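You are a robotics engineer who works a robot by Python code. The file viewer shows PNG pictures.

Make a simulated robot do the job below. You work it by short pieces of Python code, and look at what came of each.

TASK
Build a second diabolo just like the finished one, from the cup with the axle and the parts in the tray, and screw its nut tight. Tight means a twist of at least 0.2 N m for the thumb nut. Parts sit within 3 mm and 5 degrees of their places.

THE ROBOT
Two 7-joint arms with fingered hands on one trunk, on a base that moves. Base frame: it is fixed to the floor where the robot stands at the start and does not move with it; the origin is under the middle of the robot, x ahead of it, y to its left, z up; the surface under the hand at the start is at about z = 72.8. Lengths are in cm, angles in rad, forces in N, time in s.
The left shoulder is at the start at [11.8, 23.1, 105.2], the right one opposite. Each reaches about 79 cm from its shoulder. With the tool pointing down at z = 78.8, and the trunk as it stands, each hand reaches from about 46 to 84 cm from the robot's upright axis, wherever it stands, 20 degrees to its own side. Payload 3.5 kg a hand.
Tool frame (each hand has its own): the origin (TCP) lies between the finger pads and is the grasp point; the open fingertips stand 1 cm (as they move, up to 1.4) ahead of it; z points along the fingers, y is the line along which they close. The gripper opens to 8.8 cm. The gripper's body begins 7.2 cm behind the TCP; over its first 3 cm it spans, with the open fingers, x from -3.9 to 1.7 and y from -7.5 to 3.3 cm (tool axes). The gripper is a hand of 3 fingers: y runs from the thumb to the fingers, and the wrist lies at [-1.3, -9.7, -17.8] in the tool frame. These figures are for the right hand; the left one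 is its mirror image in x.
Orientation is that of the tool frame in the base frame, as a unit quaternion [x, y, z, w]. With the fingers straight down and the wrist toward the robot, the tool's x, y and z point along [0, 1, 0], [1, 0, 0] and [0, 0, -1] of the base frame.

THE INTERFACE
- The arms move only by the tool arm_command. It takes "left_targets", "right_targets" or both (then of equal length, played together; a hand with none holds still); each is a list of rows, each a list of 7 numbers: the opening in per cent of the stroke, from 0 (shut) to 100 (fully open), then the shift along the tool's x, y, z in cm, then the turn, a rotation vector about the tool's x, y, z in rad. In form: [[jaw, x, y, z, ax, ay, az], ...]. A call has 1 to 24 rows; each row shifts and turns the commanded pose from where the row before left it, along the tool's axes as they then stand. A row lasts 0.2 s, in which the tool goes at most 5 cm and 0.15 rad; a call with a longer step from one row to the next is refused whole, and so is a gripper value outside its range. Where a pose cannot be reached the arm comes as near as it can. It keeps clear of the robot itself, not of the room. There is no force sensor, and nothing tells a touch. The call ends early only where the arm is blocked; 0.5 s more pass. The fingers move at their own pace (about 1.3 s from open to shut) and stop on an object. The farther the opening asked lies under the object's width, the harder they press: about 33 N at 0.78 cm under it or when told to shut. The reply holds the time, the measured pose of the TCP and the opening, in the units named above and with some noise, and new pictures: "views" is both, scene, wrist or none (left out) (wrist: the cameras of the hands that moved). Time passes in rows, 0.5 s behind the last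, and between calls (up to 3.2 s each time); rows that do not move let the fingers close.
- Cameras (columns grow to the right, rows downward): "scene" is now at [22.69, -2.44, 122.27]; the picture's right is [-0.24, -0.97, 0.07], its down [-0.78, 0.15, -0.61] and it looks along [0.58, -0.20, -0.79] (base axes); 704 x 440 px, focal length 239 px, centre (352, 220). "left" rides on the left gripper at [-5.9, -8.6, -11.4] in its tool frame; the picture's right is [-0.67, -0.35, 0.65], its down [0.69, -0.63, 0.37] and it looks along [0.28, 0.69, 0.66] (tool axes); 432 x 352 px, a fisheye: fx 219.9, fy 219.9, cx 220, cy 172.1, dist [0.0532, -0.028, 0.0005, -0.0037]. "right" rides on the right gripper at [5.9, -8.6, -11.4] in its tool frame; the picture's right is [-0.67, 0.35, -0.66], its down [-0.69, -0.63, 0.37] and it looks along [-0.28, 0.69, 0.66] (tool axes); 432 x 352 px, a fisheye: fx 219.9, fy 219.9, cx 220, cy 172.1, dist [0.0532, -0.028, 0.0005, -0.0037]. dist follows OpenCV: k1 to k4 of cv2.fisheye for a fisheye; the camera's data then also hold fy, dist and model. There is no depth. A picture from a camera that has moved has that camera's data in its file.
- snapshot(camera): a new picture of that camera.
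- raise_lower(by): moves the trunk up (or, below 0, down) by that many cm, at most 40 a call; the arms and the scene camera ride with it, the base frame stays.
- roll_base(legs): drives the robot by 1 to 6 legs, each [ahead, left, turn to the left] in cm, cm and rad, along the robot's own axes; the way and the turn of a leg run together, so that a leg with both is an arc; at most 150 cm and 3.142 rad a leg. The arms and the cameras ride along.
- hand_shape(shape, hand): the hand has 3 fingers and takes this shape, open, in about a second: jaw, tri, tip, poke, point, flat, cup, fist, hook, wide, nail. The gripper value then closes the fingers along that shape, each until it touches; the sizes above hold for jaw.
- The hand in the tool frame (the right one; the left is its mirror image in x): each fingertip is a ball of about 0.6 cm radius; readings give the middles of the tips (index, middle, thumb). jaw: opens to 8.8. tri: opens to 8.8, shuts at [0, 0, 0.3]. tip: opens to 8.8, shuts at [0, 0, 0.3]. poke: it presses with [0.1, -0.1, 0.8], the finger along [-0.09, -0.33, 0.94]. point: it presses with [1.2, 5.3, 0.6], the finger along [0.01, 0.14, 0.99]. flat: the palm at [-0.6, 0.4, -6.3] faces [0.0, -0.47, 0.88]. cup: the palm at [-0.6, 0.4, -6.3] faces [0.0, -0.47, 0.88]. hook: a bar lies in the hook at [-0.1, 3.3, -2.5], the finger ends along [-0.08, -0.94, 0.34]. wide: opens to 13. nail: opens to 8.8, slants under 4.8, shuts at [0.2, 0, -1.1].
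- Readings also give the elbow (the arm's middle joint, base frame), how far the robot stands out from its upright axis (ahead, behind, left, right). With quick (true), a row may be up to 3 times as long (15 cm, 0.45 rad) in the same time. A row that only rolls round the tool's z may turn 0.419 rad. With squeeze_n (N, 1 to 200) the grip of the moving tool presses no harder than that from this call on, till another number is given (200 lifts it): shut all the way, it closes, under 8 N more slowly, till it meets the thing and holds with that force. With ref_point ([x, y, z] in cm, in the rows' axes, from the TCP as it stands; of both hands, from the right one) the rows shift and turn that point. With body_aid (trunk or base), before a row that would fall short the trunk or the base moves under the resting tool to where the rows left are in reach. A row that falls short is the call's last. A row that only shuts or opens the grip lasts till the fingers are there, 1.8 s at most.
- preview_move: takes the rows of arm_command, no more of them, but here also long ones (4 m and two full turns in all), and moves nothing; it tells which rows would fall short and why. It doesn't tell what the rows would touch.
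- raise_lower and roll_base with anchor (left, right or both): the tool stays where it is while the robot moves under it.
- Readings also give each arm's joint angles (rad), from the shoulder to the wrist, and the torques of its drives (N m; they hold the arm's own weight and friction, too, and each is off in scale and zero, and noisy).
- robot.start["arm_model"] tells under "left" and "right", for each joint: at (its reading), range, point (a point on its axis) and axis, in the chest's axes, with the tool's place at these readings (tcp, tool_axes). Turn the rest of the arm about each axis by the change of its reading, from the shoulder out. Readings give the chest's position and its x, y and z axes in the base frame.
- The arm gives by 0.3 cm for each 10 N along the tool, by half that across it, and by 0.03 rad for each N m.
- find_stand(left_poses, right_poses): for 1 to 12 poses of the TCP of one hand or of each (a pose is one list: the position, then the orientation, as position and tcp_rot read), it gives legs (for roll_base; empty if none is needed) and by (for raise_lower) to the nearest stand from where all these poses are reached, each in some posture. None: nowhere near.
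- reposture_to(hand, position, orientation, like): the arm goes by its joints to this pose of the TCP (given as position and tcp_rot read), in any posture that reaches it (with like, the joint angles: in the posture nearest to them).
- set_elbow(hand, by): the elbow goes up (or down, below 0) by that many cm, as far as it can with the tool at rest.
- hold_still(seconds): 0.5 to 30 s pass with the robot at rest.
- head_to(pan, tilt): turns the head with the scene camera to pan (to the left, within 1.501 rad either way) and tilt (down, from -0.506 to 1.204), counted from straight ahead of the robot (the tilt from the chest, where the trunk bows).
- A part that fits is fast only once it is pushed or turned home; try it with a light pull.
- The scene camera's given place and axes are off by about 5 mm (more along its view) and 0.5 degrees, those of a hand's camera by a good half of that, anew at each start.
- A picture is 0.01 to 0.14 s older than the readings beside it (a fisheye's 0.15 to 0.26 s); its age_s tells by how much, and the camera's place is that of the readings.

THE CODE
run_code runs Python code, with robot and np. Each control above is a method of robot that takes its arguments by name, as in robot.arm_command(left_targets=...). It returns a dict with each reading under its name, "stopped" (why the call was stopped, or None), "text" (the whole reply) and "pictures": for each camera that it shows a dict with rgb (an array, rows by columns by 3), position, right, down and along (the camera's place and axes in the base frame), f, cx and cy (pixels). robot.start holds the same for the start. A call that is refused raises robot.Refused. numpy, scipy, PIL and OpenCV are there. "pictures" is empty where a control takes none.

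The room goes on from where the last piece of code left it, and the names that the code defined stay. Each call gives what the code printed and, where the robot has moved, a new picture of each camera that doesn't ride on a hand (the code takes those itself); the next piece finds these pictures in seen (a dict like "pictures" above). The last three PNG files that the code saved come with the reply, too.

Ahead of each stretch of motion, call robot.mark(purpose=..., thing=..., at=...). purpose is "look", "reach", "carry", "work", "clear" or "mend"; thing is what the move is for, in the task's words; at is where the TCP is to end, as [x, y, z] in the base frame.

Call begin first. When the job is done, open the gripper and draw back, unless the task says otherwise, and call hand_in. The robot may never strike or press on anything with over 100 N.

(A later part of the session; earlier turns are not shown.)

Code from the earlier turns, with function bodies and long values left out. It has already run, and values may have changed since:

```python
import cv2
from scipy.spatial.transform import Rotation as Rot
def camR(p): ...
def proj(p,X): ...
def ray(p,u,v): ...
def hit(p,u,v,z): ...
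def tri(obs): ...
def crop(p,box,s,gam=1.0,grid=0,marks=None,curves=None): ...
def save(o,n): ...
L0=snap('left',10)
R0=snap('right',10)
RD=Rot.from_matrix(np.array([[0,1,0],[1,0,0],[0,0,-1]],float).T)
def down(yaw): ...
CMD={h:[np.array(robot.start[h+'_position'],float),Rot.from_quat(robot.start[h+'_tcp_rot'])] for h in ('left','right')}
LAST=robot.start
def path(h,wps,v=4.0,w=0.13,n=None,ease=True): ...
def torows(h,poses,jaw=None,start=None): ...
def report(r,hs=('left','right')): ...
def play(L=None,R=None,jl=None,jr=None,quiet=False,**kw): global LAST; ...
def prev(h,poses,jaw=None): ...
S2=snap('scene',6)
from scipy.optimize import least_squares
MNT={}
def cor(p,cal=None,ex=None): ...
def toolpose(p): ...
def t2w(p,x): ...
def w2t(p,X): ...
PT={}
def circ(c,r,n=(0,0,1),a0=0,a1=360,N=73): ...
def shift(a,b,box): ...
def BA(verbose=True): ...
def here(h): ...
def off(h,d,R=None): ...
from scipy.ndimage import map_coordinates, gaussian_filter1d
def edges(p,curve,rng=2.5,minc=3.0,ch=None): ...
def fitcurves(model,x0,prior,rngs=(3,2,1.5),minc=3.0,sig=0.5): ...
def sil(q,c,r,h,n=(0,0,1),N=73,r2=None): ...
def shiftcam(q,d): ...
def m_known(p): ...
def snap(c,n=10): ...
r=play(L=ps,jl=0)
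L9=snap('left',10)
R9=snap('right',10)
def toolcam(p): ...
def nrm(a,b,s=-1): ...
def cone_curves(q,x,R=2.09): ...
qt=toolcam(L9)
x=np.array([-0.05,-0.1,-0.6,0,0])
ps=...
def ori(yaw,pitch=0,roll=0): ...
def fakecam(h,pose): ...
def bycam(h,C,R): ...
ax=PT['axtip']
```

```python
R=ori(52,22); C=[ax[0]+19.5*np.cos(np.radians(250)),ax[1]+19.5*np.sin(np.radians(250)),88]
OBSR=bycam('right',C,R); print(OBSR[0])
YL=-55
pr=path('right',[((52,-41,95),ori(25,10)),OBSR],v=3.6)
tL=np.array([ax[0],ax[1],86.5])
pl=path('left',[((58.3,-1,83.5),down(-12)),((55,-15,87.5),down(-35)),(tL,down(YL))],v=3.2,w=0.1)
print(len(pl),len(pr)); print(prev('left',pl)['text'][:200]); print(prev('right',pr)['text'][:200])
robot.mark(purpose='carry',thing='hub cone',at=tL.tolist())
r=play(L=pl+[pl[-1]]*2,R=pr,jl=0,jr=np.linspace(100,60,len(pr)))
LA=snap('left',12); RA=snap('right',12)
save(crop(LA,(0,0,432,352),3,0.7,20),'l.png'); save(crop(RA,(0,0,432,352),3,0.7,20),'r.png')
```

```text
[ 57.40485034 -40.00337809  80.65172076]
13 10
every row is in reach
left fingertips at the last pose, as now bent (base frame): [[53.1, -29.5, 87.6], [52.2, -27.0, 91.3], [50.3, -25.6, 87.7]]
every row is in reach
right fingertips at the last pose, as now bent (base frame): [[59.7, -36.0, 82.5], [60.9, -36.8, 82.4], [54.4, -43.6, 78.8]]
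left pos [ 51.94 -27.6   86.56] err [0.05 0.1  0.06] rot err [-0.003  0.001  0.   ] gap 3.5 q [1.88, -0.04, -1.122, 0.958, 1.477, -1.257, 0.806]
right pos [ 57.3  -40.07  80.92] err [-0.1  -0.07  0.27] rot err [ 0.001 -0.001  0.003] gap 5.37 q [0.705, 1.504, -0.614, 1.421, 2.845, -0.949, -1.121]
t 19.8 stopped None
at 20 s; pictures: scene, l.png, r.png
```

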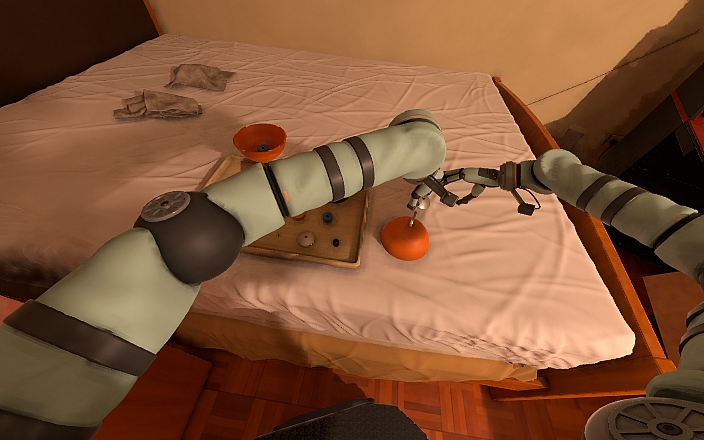

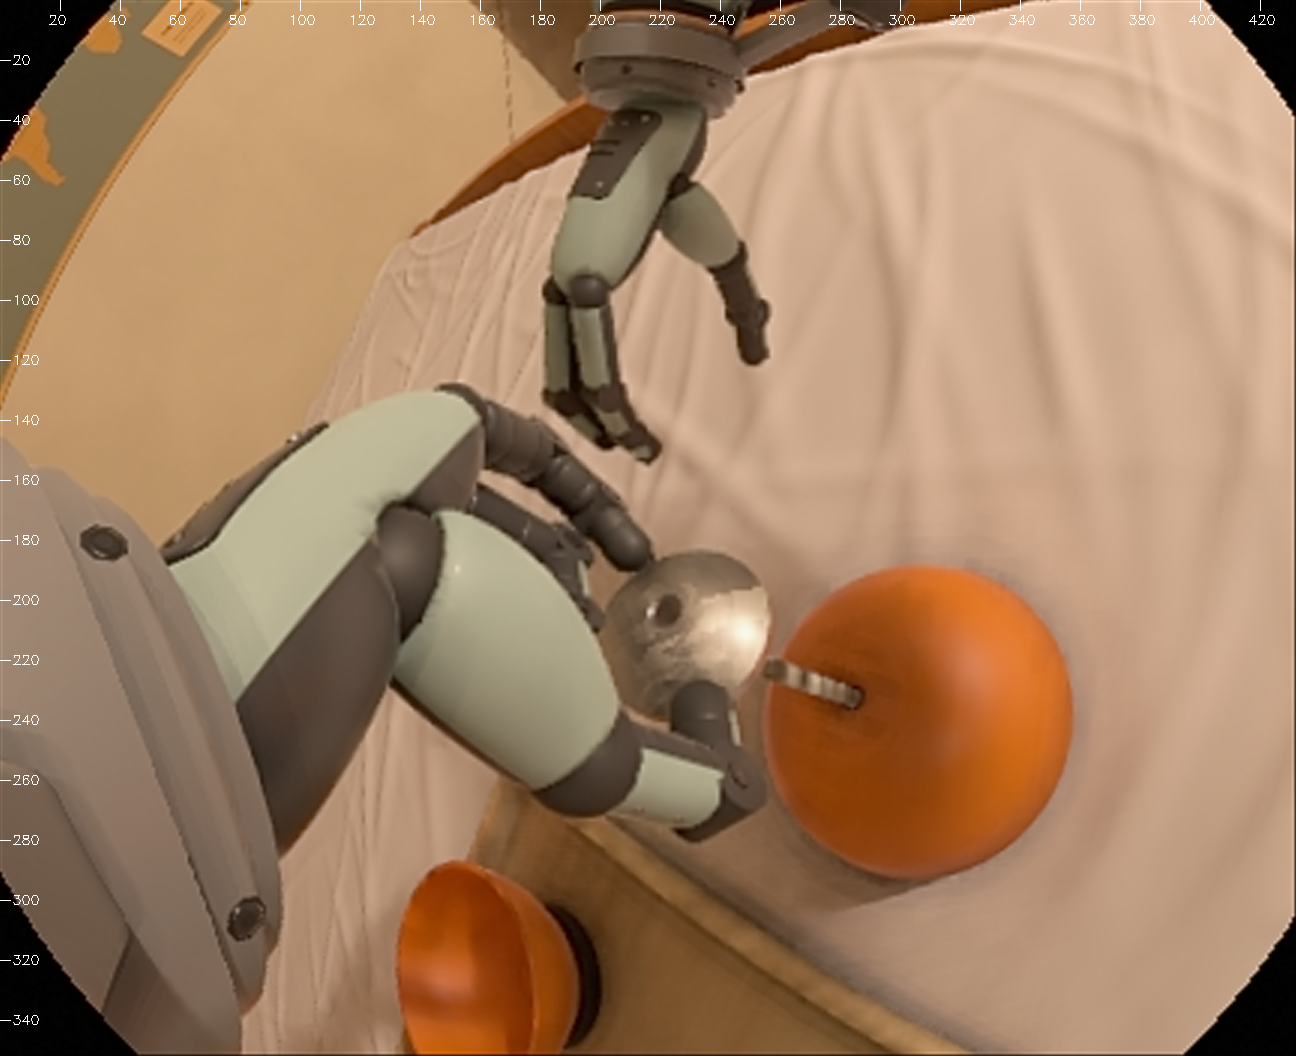

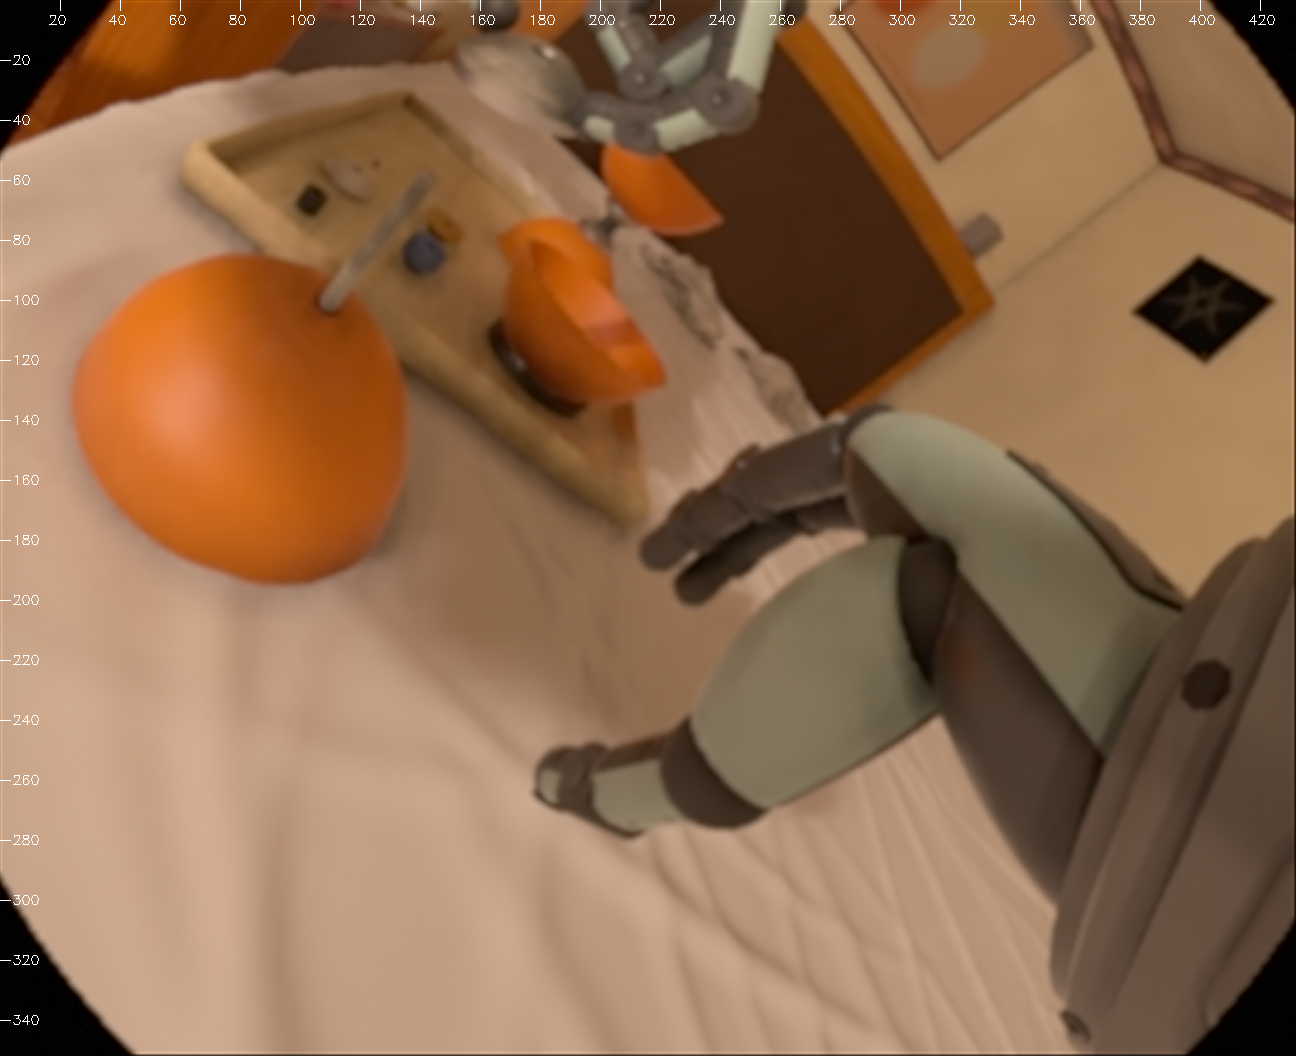

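```python
class Rect:
    def __init__(s,q,X,w=8,h=10,k=100,up=(0,0,1)):
        s.q=q; s.X=np.array(X,float); d=s.X-q['position']; s.D=np.linalg.norm(d); s.d=d/s.D
        s.r=np.cross(s.d,up); s.r/=np.linalg.norm(s.r); s.u=np.cross(s.r,s.d); s.w,s.h,s.k=w,h,k
    def pt(s,a,b): return s.X+np.multiply.outer(a,s.r)+np.multiply.outer(b,s.u)
    def uv(s,a,b): return proj(s.q,s.pt(a,b))[0]
    def px(s,x,y): return s.uv(x/s.k-s.w/2,s.h/2-y/s.k)
    def ab(s,P_):
        v=np.atleast_2d(P_)-s.q['position']; z=v@s.d; return np.stack([v@s.r/z*s.D,v@s.u/z*s.D],1)
    def xy(s,P_):
        ab=s.ab(P_); return np.stack([(ab[:,0]+s.w/2)*s.k,(s.h/2-ab[:,1])*s.k],1)
    def img(s,gam=0.7,curves=(),marks=(),stretch=True,sharp=0):
        W,H=int(s.w*s.k),int(s.h*s.k); a,b=np.meshgrid(np.arange(W)/s.k-s.w/2,s.h/2-np.arange(H)/s.k)
        uv=proj(s.q,s.pt(a.ravel(),b.ravel())).reshape(H,W,2).astype(np.float32)
        im=s.q['rgb'].astype(np.float32)
        if sharp: im=im+sharp*(im-cv2.GaussianBlur(im,(0,0),1.5))
        o=cv2.remap(im,uv[...,0],uv[...,1],cv2.INTER_CUBIC); o=np.clip(o,0,255)
        if stretch: o=o/np.percentile(o,99.5)*255
        o=np.ascontiguousarray((255*(np.clip(o,0,255)/255)**gam).astype(np.uint8))
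        for i in np.arange(-int(s.w/2),int(s.w/2)+.1,0.5):
            x=int((i+s.w/2)*s.k); cv2.line(o,(x,0),(x,12 if i%1==0 else 6),(255,255,255),1)
            if i%1==0: cv2.putText(o,'%d'%i,(x-5,26),0,0.45,(255,255,255),1)
        for i in np.arange(-int(s.h/2),int(s.h/2)+.1,0.5):
            y=int((s.h/2-i)*s.k); cv2.line(o,(0,y),(12 if i%1==0 else 6,y),(255,255,255),1)
            if i%1==0: cv2.putText(o,'%d'%i,(14,y+4),0,0.45,(255,255,255),1)
        for c in curves: cv2.polylines(o,[(s.xy(c)*16).astype(np.int32)],False,(0,255,255),1,cv2.LINE_AA,4)
        for m in marks: cv2.drawMarker(o,tuple(int(round(t)) for t in s.xy(m)[0]),(0,255,0),cv2.MARKER_CROSS,12,1)
        return o
vl=Rect(cor(LA),ax+[0,0,0.5],7,11,90); vr=Rect(cor(RA),ax+[0,0,0.5],7,12,90)
save(vl.img(marks=[ax,PT['axbase']]),'l.png'); save(vr.img(marks=[ax,PT['axbase']],sharp=1.5),'r.png')
print(toolpose(LA)[0],toolpose(RA)[0],LAST['left_fingertips'])
```

```text
[ 51.85819743 -27.78435811  86.57381507] [ 57.30093723 -39.9931593   81.0228107 ] [[-0.11, 2.26, -0.98], [0.7, -0.32, -4.69], [-0.13, -2.49, -1.07]]
at 20 s; pictures: l.png, r.png
```

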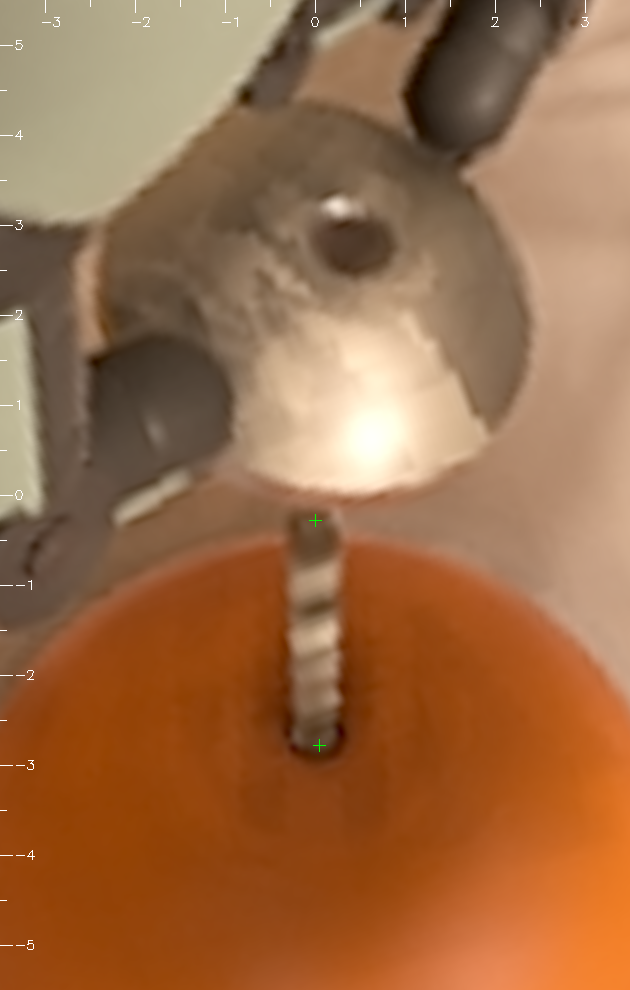

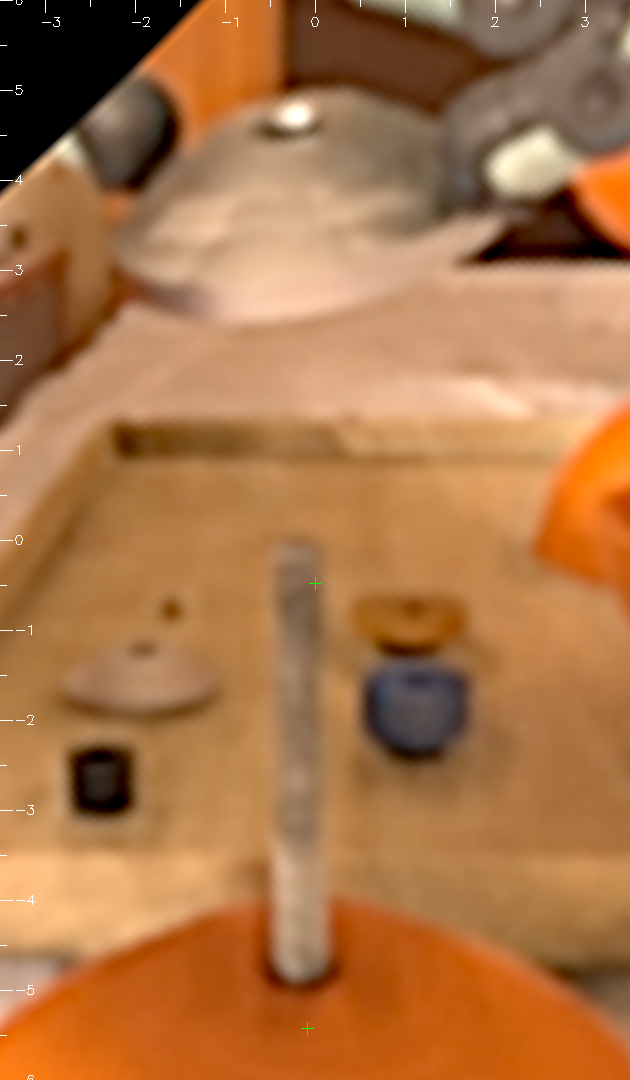

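```python
from scipy.spatial import ConvexHull
def hull(P2):
    return P2[ConvexHull(P2).vertices]
def sdist(poly,E):
    A=poly; B=np.roll(poly,-1,0); d=B-A; n=np.stack([d[:,1],-d[:,0]],1); n/=np.linalg.norm(n,axis=1)[:,None]+1e-12
    return ((np.asarray(E)[:,None,:]-A[None])*n[None]).sum(-1).max(1)
def body(c,n,prof):
    n=np.array(n,float)/np.linalg.norm(n)
    return np.concatenate([circ(np.array(c)+h*n,r_,n,N=61)[:-1] for h,r_ in prof])
CONE=[(0,2.09),(0.4,2.09),(1.2,0.8)]   # from the flat face up
axo={'L':(vl.px(313,535),vl.px(316,737)),'R':(vr.px(298,545),vr.px(302,976))}
tip,e1=tri([(cor(LA),*axo['L'][0]),(cor(RA),*axo['R'][0])]); base,e2=tri([(cor(LA),*axo['L'][1]),(cor(RA),*axo['R'][1])]); print(tip,e1,base,e2)
vl2=Rect(cor(LA),ax+[0,0,4.2],6,6,150); vr2=Rect(cor(RA),ax+[0,0,4.2],6,5,170)
save(vl2.img(gam=0.8),'l.png'); save(vr2.img(sharp=1.5,gam=0.9),'r.png')
SA=snap('scene',6); vs2=Rect(cor(SA),ax+[0,0,1],8,12,80); save(vs2.img(),'s.png')
```

```text
[ 51.62980136 -27.5494753   83.37372091] [array([-1.54, -0.29]), array([-1.46, -0.13])] [ 51.69391015 -27.61849782  78.13861675] [array([-0.62, -0.05]), array([-0.64, -0.07])]
at 20 s; pictures: l.png, r.png, s.png
```

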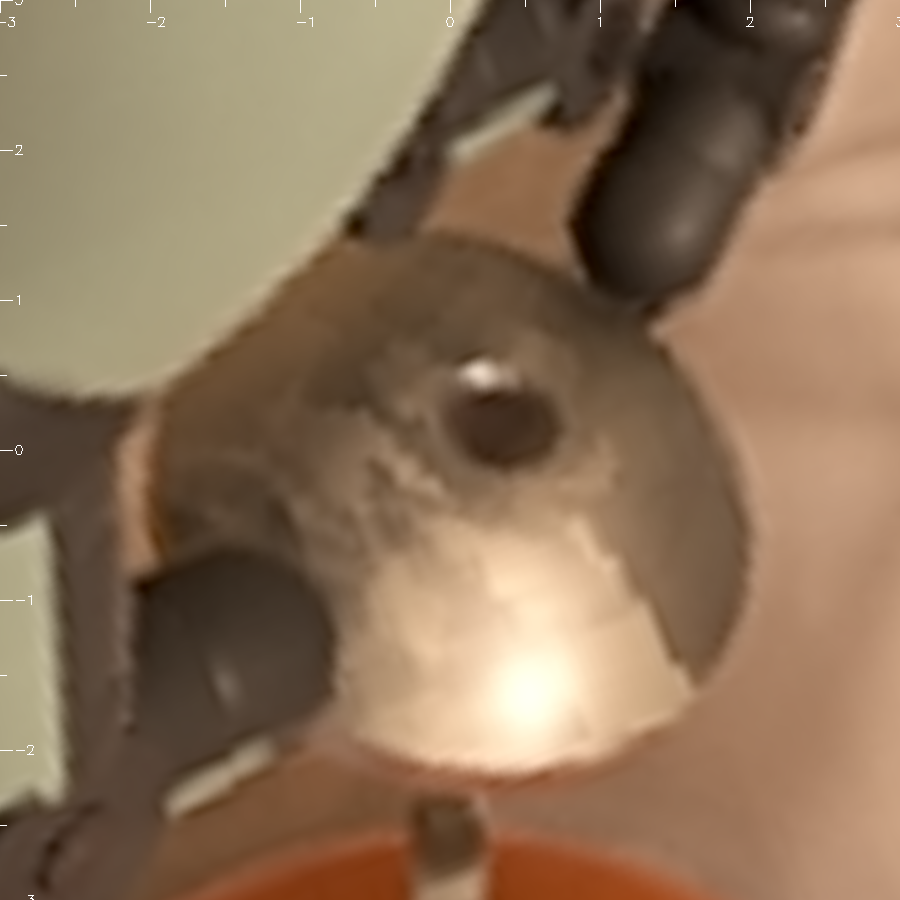

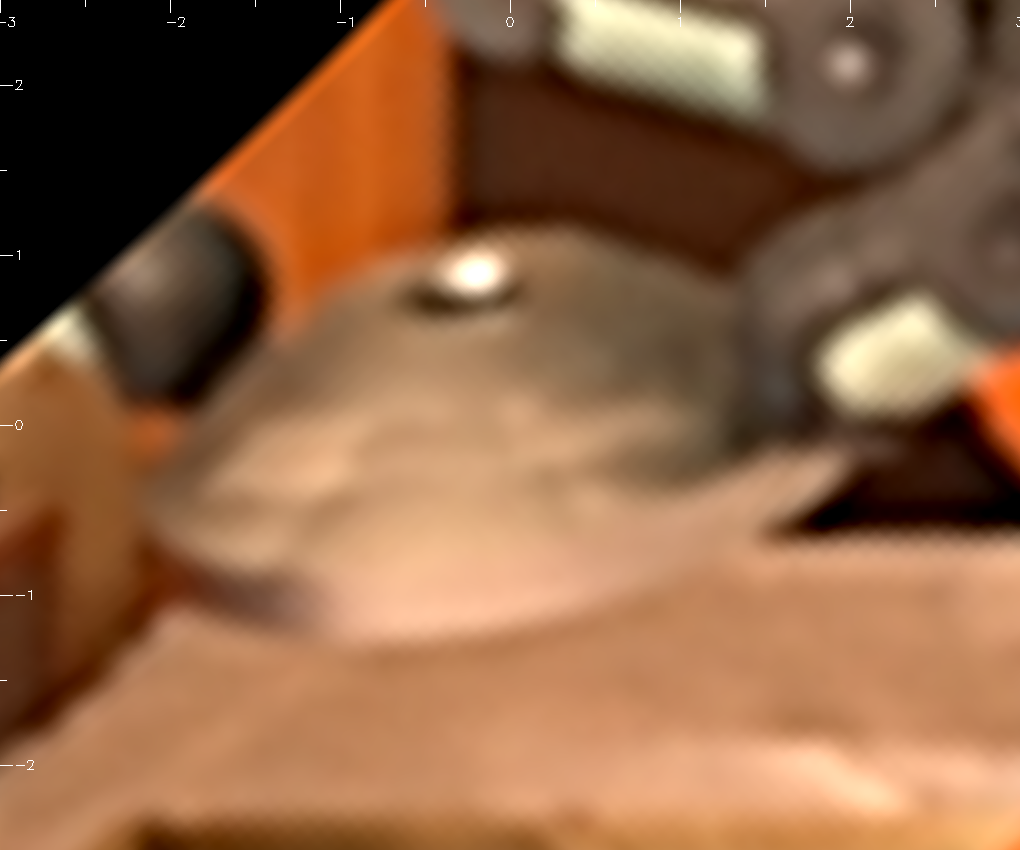

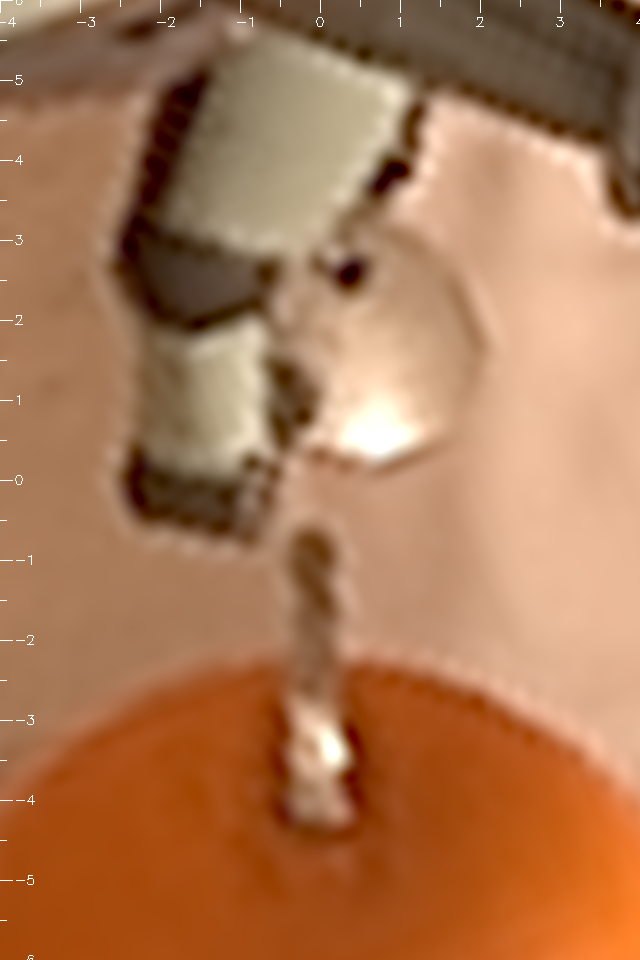

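```python
def rotcam(q,d,w):
    q=dict(q); q['position']=q['position']+np.array(d); R=Rot.from_rotvec(w)
    for k in ('right','down','along'): q[k]=R.apply(q[k])
    return q
EL=[vl2.px(*a) for a in [(420,232),(500,242),(570,275),(670,350),(720,430),(748,520),(740,610),(700,685),(620,755),(500,787),(400,770),(155,470),(150,520),(165,410)]]
ER=[vr2.px(*a) for a in [(150,505),(200,430),(280,340),(380,268),(480,238),(570,228),(660,255),(720,275),(170,565),(250,620),(350,645),(480,635),(620,595),(750,540),(830,485)]]
hL=vl2.px(502,412); hR=vr2.px(462,280)
far={'nut':vr.px(415,680),'washer':vr.px(411,610),'coneB':vr.px(143,650)}
def unpack(x):
    ql=rotcam(cor(LA),x[5:8],x[8:11]); qr=rotcam(cor(RA),x[11:14],x[14:17]); return x[:3],nrm(x[3],x[4],1),ql,qr,x[17:20],x[20]
def f(x):
    c,n,ql,qr,t,Lx=unpack(x); B=body(c,n,CONE); b=t-[0,0,Lx]
    return np.r_[sdist(hull(proj(ql,B)),EL)/.5,sdist(hull(proj(qr,B)),ER)/.8,(proj(ql,c+1.2*n)[0]-hL)/.4,(proj(qr,c+1.2*n)[0]-hR)/.6,
      (proj(ql,[t,b])-axo['L']).ravel()/.4,(proj(qr,[t,b])-axo['R']).ravel()/.5,np.concatenate([(proj(qr,PT[k])[0]-v)/.8 for k,v in far.items()]),
      x[5:8]/.15,x[8:11]/.004,x[11:14]/.3,x[14:17]/.008,(t-PT['axtip'])/.25,(Lx-5.45)/.3]
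s=least_squares(f,np.r_[51.8,-27.7,86.7,0,0,np.zeros(12),PT['axtip'],5.4]); x=s.x
c,n,ql,qr,t,Lx=unpack(x); print(s.cost,'bottom centre',c,'n',n,np.degrees(np.arccos(n[2])),'tip',t,Lx,x[5:17].round(3)); print(f(x).round(1))
Tl=CMD['left'][1]; print('n in tool',Tl.inv().apply(n),'c in tool',toolpose(LA)[1].inv().apply(c-toolpose(LA)[0]-x[5:8]))
cv=[circ(c+h*n,r_,n) for h,r_ in CONE]+[circ(c+1.2*n,.4,n),circ(t,.3),circ(t-[0,0,Lx],.3)]
save(Rect(ql,t+[0,0,1],7,10,100).img(curves=cv),'l.png'); save(Rect(qr,t+[0,0,0.2],7,11,100).img(curves=cv,sharp=1.5),'r.png')
```

```text
9.900960792330526 bottom centre [ 52.06162842 -27.73829563  86.64346552] n [-0.28183467 -0.2163344   0.93475593] 20.811250815513564 tip [ 51.82552905 -27.63493637  83.1248554 ] 5.209228988961687 [ 0.017 -0.008  0.13   0.001 -0.002 -0.     0.149 -0.004 -0.341  0.005  0.007 -0.002]
[-0.6  0.3 -0.3  0.3 -0.4 -0.   0.   0.3  0.1  0.  -0.8 -0.8  1.  -0.6  0.2 -1.1  0.5  0.1  0.   0.5  0.2 -0.1 -0.2 -0.3  0.9  0.8  0.  -0.2 -0.1  1.  -0.2
  0.6  1.  -1.2 -0.8  0.6  0.7 -1.   0.5 -0.  -0.4  0.1  0.5  0.2 -0.8  0.2 -0.1  0.1 -0.1  0.9  0.3 -0.5 -0.1  0.5 -0.  -1.1  0.6  0.9 -0.2 -0.2  0.2  0.4
 -0.8]
n in tool [-0.35494976  0.01555704 -0.93475593] c in tool [0.18394398 0.06256285 0.05969827]
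at 20 s; pictures: l.png, r.png
```

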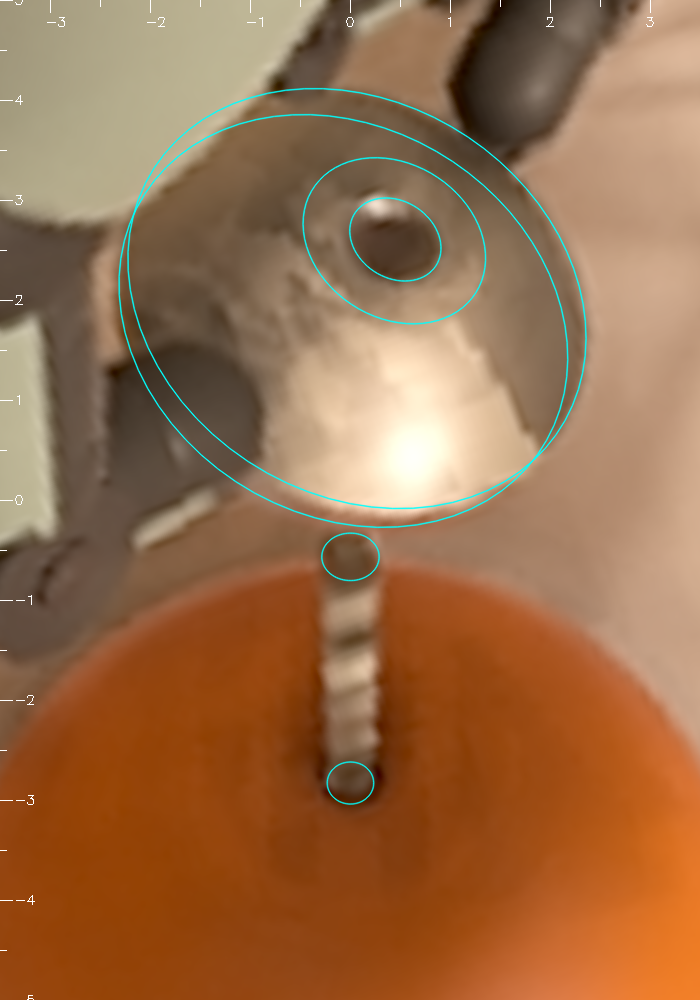

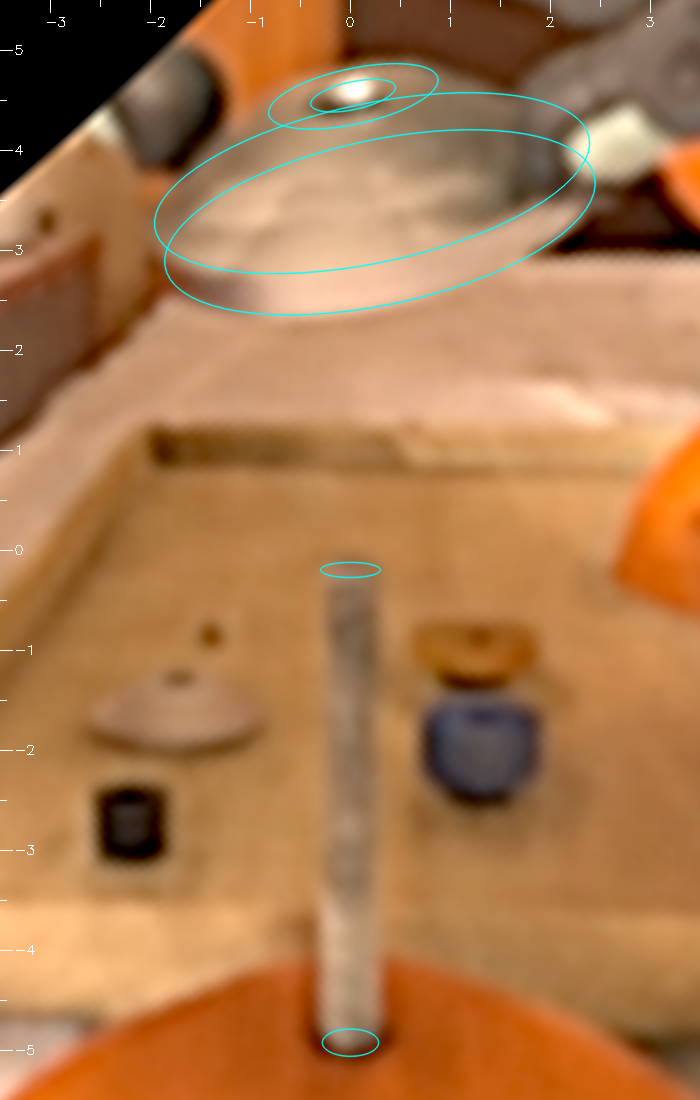

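```python
AX=t.copy(); AXL=Lx; QR=qr
def align(h,c,n,goal,ngoal=(0,0,1),frac=1.0):
    """pose that takes the held part's point c / axis n to goal / ngoal"""
    n=np.array(n)/np.linalg.norm(n); w=np.cross(n,ngoal); s_=np.linalg.norm(w)
    dR=Rot.from_rotvec(w/max(s_,1e-9)*np.arctan2(s_,n@np.array(ngoal))*frac)
    p,R=CMD[h]; return (np.array(goal)+dR.apply(p-c),dR*R)
pose=align('left',c,n,AX+[0,0,1.0]); print(pose[0])
pl=path('left',[pose],v=1.5,w=0.11); print(len(pl))
test=pl+[(pose[0]-[0,0,z],pose[1]) for z in (2,4,6)]
pv=prev('left',test); print(pv['text'])
if pv['text'].startswith('every'):
    robot.mark(purpose='carry',thing='hub cone',at=pose[0].tolist())
    r=play(L=pl+[pl[-1]]*2,jl=0)
    LB=snap('left',12); RB=snap('right',12)
    vl2=Rect(rotcam(cor(LB),x[5:8],x[8:11]),AX+[0,0,.5],6,7,140); vr2=Rect(rotcam(cor(RB),x[11:14],x[14:17]),AX+[0,0,.5],6,6,160)
    save(vl2.img(gam=0.8),'l.png'); save(vr2.img(sharp=1.5,gam=0.9),'r.png')
```

```text
[ 51.61594413 -27.61880182  84.03083334]
5
every row is in reach
left fingertips at the last pose, as now bent (base frame): [[53.1, -29.2, 79.1], [53.2, -25.9, 82.2], [50.4, -25.3, 79.1]]
left pos [ 51.65 -27.66  84.16] err [ 0.03 -0.04  0.13] rot err [-0.  0.  0.] gap 3.36 q [1.737, -0.002, -1.051, 0.902, 1.684, -1.082, 0.609]
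t 21.4 stopped None
at 21 s; pictures: scene, l.png, r.png
```

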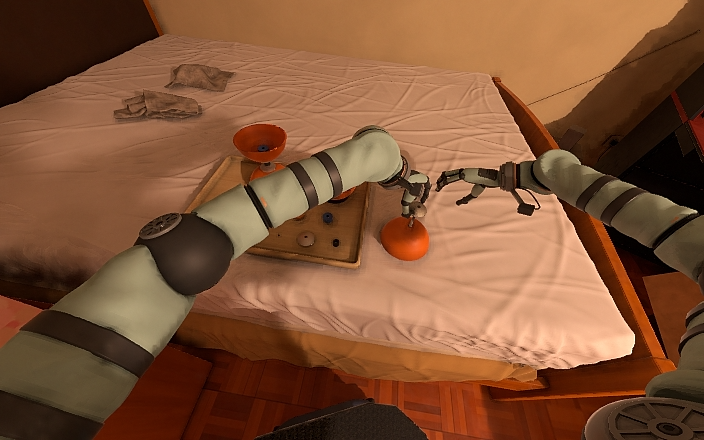

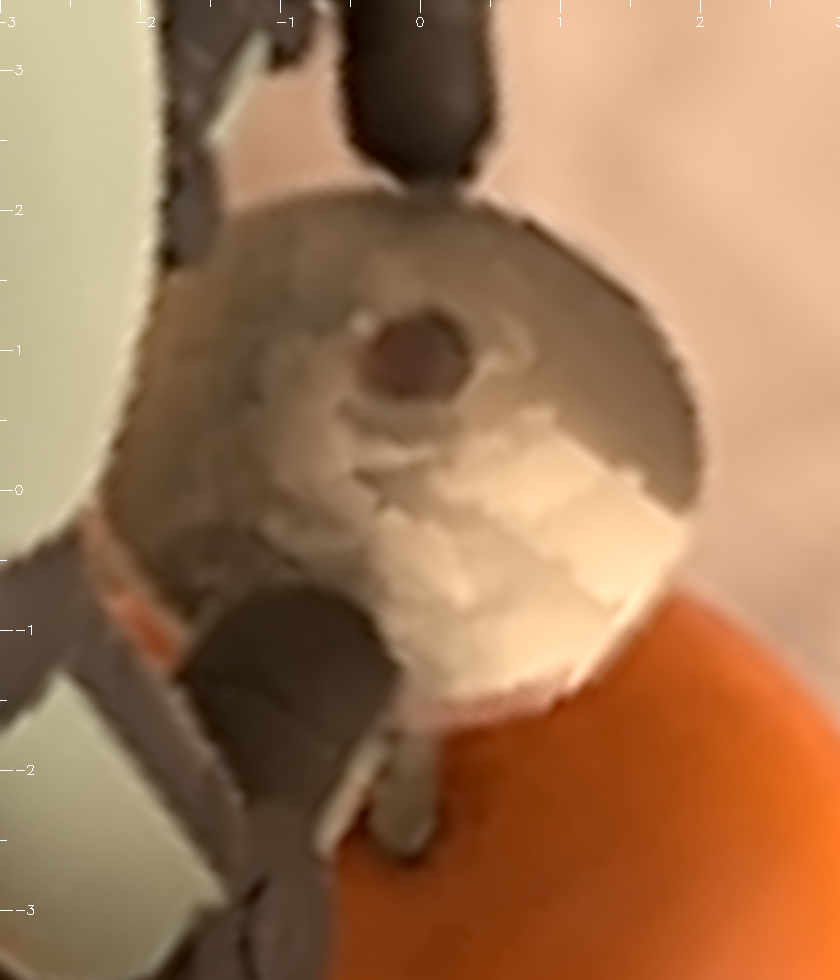

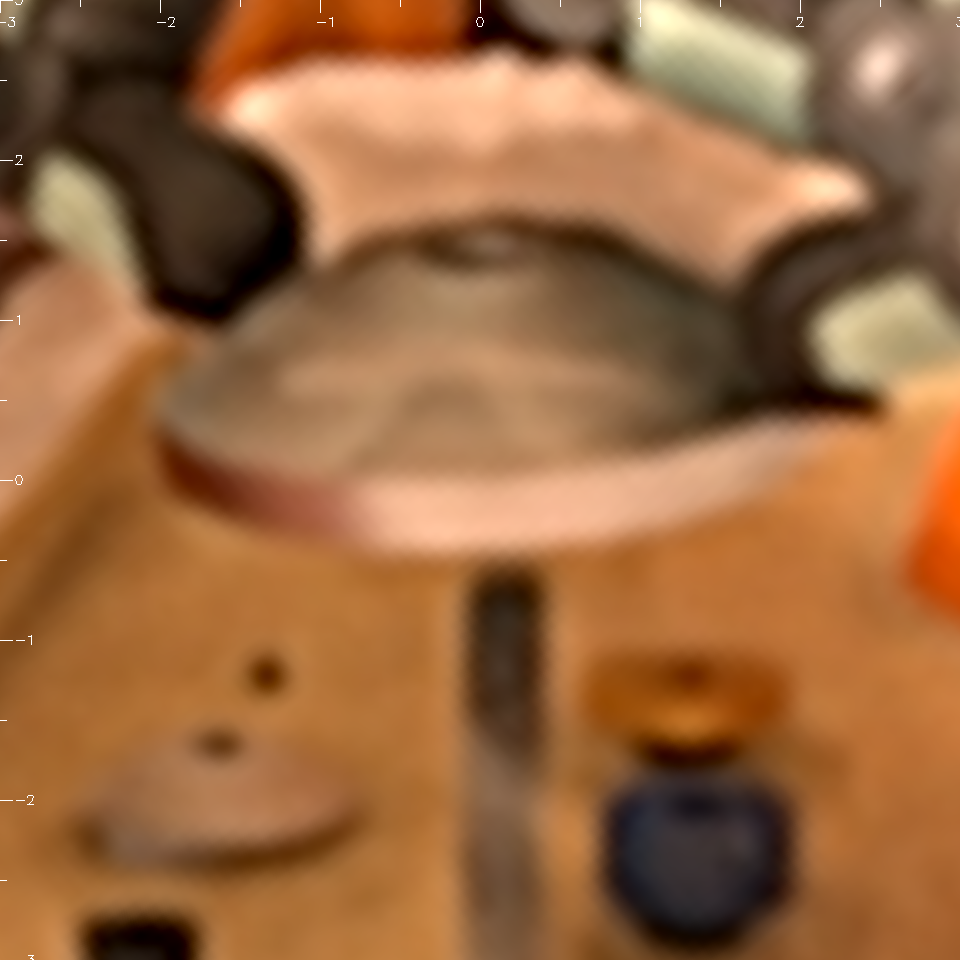

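```python
def axle_line(q,zs,half=0.29,rng=0.45):
    """pixels on the axle's centre line at the given depths under the tip"""
    out=[]
    for z in zs:
        v=Rect(q,AX-[0,0,z]); a=np.arange(-1.2,1.2001,0.01); pr=0
        for b in (-.15,-.075,0,.075,.15):
            uv=proj(q,v.pt(a,np.full_like(a,b))); pr=pr+np.stack([map_coordinates(q['rgb'][...,k],[uv[:,1],uv[:,0]],order=3,mode='nearest') for k in range(3)],-1)/5
        g=np.linalg.norm(gaussian_filter1d(pr,3,axis=0,order=1),axis=1); k=int(round(half*100))
        sc=np.sqrt(np.roll(g,k)*np.roll(g,-k)); sc[np.abs(a)>rng]=0; i=sc.argmax(); out.append((v.uv(a[i],0),a[i]))
    return out
def linedist(q,t,uvs):
    o=[]
    for uv in uvs:
        d=ray(q,*uv); m=np.cross(d,[0,0,1]); m/=np.linalg.norm(m); o.append((t-q['position'])@m*np.hypot(d[0],d[1])**0)
    return np.array(o)
def fitpart(ql0,qr0,prof,c0,EL=(),ER=(),hL=None,hR=None,hh=None,lineL=(),lineR=(),ptL=(),ptR=(),n0=(0,0),sn=0.5,sc=1.0,show=True,box=(7,9),sl=.2):
    hh=prof[-1][0] if hh is None else hh
    def un(x): return x[:3],nrm(x[3],x[4],1),shiftcam(ql0,x[5:8]),shiftcam(qr0,x[8:11])
    def f(x):
        c,n,ql,qr=un(x); B=body(c,n,prof); o=[x[5:8]/sl,x[8:11]/.15,(x[3:5]-n0)/sn,(c-c0)/sc]
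        for q,E,h_,ln,pt,sg in ((ql,EL,hL,lineL,ptL,.5),(qr,ER,hR,lineR,ptR,.7)):
            if len(E): o.append(sdist(hull(proj(q,B)),E)/sg)
            if h_ is not None: o.append((proj(q,c+hh*n)[0]-h_)/sg*1.3)
            if len(ln): o.append(linedist(q,AX,ln)/.03)
            for X,uv in pt: o.append((proj(q,X)[0]-uv)/sg)
        return np.concatenate(o)
    s=least_squares(f,np.r_[c0,n0,np.zeros(6)],loss='soft_l1'); c,n,ql,qr=un(s.x)
    C=np.sqrt(np.diag(np.linalg.inv(s.jac.T@s.jac)))
    print('c-AX',(c-AX).round(3),'+-',C[:3].round(3),'n',n.round(3),'+-',C[3:5].round(3),'tilt',np.degrees(np.arccos(n[2])).round(1),'cams',s.x[5:].round(2),'rms',np.sqrt(np.mean(f(s.x)**2)).round(2))
    if show:
        cv=[circ(c+h*n,r_,n) for h,r_ in prof]+[circ(c+hh*n,.4,n),circ(AX,.3),circ(AX-[0,0,AXL],.3)]
        save(np.hstack([Rect(ql,AX,*box,100).img(curves=cv),Rect(qr,AX,*box,100).img(curves=cv,sharp=1.5)]),'fit.png')
    return c,n,ql,qr
ql0,qr0=vl2.q,vr2.q
lr=axle_line(qr0,[0.5,1,2,3,4,4.7]); print([round(a,2) for _,a in lr])
EL=[vl2.px(*a) for a in [(260,203),(340,189),(480,200),(560,240),(640,310),(690,390),(703,460),(690,540),(650,620),(580,690),(500,718),(430,728),(105,520),(140,590)]]
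ER=[vr2.px(*a) for a in [(155,420),(190,365),(330,268),(400,228),(500,214),(600,228),(680,265),(170,485),(250,528),(350,549),(480,553),(620,538),(720,512),(800,475)]]
c,n,ql,qr=fitpart(ql0,qr0,CONE,AX+[0,0,.8],EL,ER,vl2.px(411,353),vr2.px(478,245),lineR=[u for u,_ in lr],ptL=[(AX-[0,0,AXL],vl2.px(403,828))],ptR=[(AX,vr2.px(505,577))])
```

```text
[np.float64(0.16), np.float64(0.15), np.float64(0.13), np.float64(0.25), np.float64(0.14), np.float64(0.13)]
c-AX [-0.025  0.069  0.887] +- [0.032 0.052 0.056] n [-0.107 -0.071  0.992] +- [0.016 0.015] tilt 7.4 cams [-0.11 -0.09 -0.11 -0.13  0.08  0.1 ] rms 0.67
at 21 s; pictures: fit.png
```

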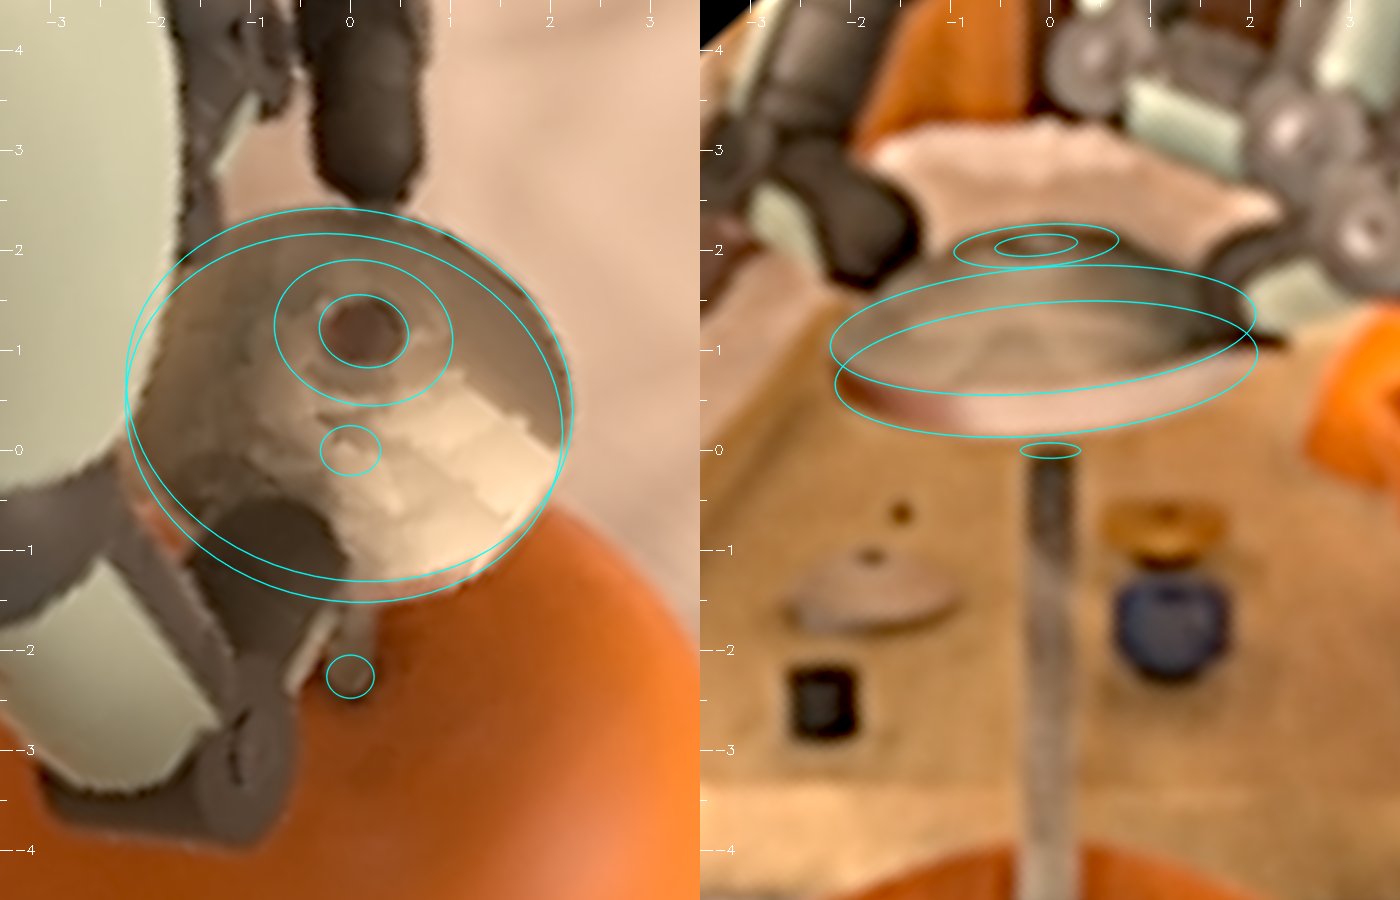

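```python
pose=align('left',c,n,AX+[0,0,0.3],frac=0.9); print(pose[0])
pl=[pose]+[(pose[0]-[0,0,z],pose[1]) for z in (0.3,0.6,0.9,1.2,1.2,1.2)]
robot.mark(purpose='carry',thing='hub cone',at=pl[-1][0].tolist())
r=play(L=pl,jl=0); print(r['left_joint torques'])
XL=x[5:11].copy(); XR=x[11:17].copy()
def views(zc=0.5,box=(7,9),k=100,name='v.png',n=12,gam=0.8):
    global LB,RB,vl2,vr2
    LB=snap('left',n); RB=snap('right',n)
    vl2=Rect(rotcam(cor(LB),XL[:3],XL[3:]),AX+[0,0,zc],*box,k); vr2=Rect(rotcam(cor(RB),XR[:3],XR[3:]),AX+[0,0,zc],*box,k)
    save(vl2.img(gam=gam),'l.png'); save(vr2.img(sharp=1.5,gam=gam),'r.png')
views(-1.5,(7,10),100)
```

```text
[ 51.64344736 -27.68592529  83.46492326]
left pos [ 51.61 -27.59  82.3 ] err [-0.03  0.1   0.04] rot err [ 0.004  0.003 -0.001] gap 3.4 q [1.707, -0.009, -1.073, 0.827, 1.824, -1.016, 0.49]
t 22.9 stopped None
[14.44, 2.0, 4.71, 1.87, 0.2, 0.23, -0.03]
at 23 s; pictures: scene, l.png, r.png
```

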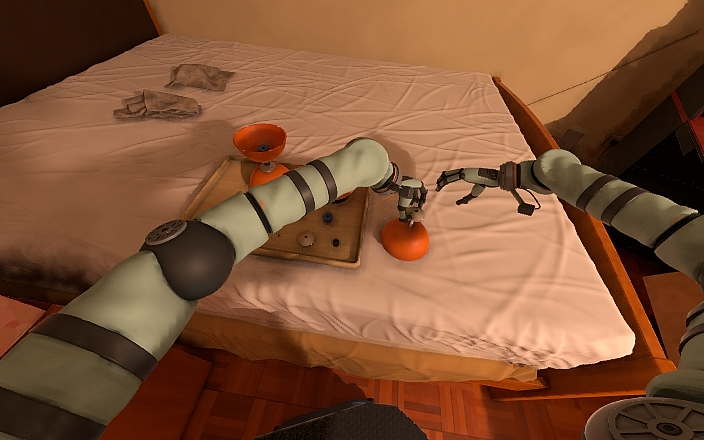

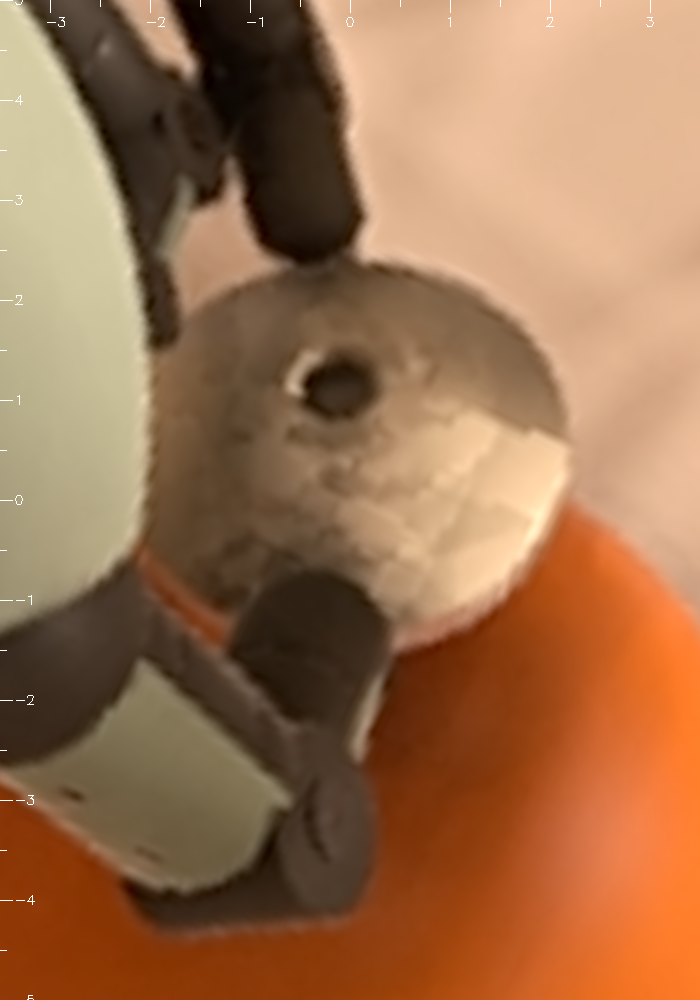

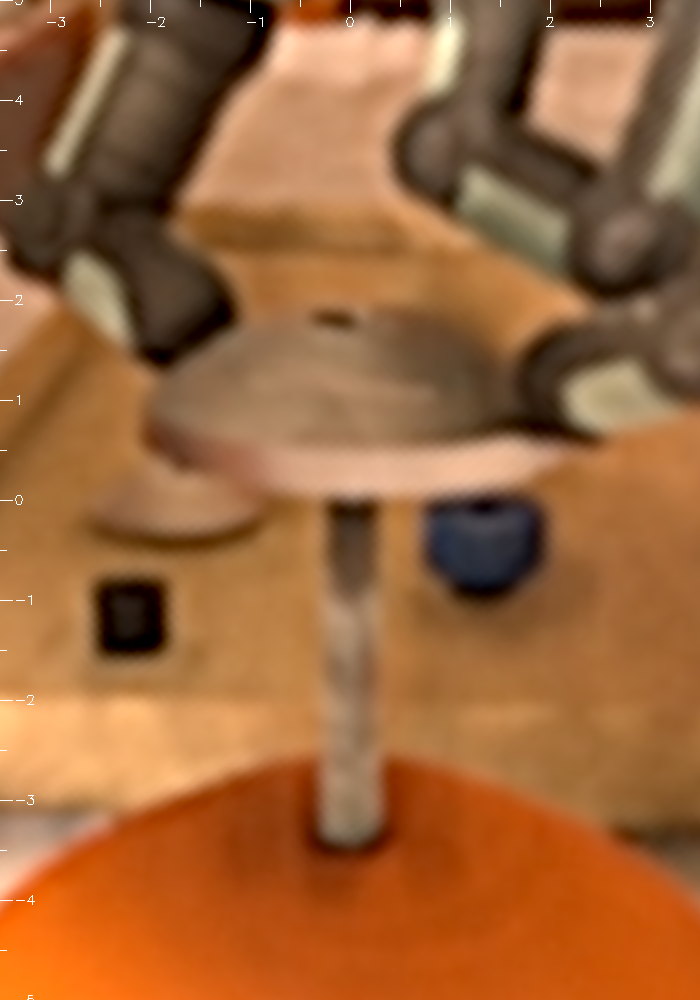

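```python
pl=[off('left',[0,0,-z]) for z in (0.6,1.5,2.5,3.4,4.0,4.15)]
robot.mark(purpose='carry',thing='hub cone',at=pl[-1][0].tolist())
r=play(L=pl,jl=0); print(r['left_joint torques'])
views(-3,(8,8),100)
```

```text
left pos [ 51.74 -27.73  78.12] err [ 0.1  -0.04  0.01] rot err [ 0.004  0.003 -0.001] gap 3.4 q [1.693, -0.037, -1.21, 0.747, 1.929, -0.89, 0.361]
t 24.5 stopped None
[14.76, 2.41, 4.39, 1.58, 0.04, 0.32, 0.03]
at 25 s; pictures: scene, l.png, r.png
```

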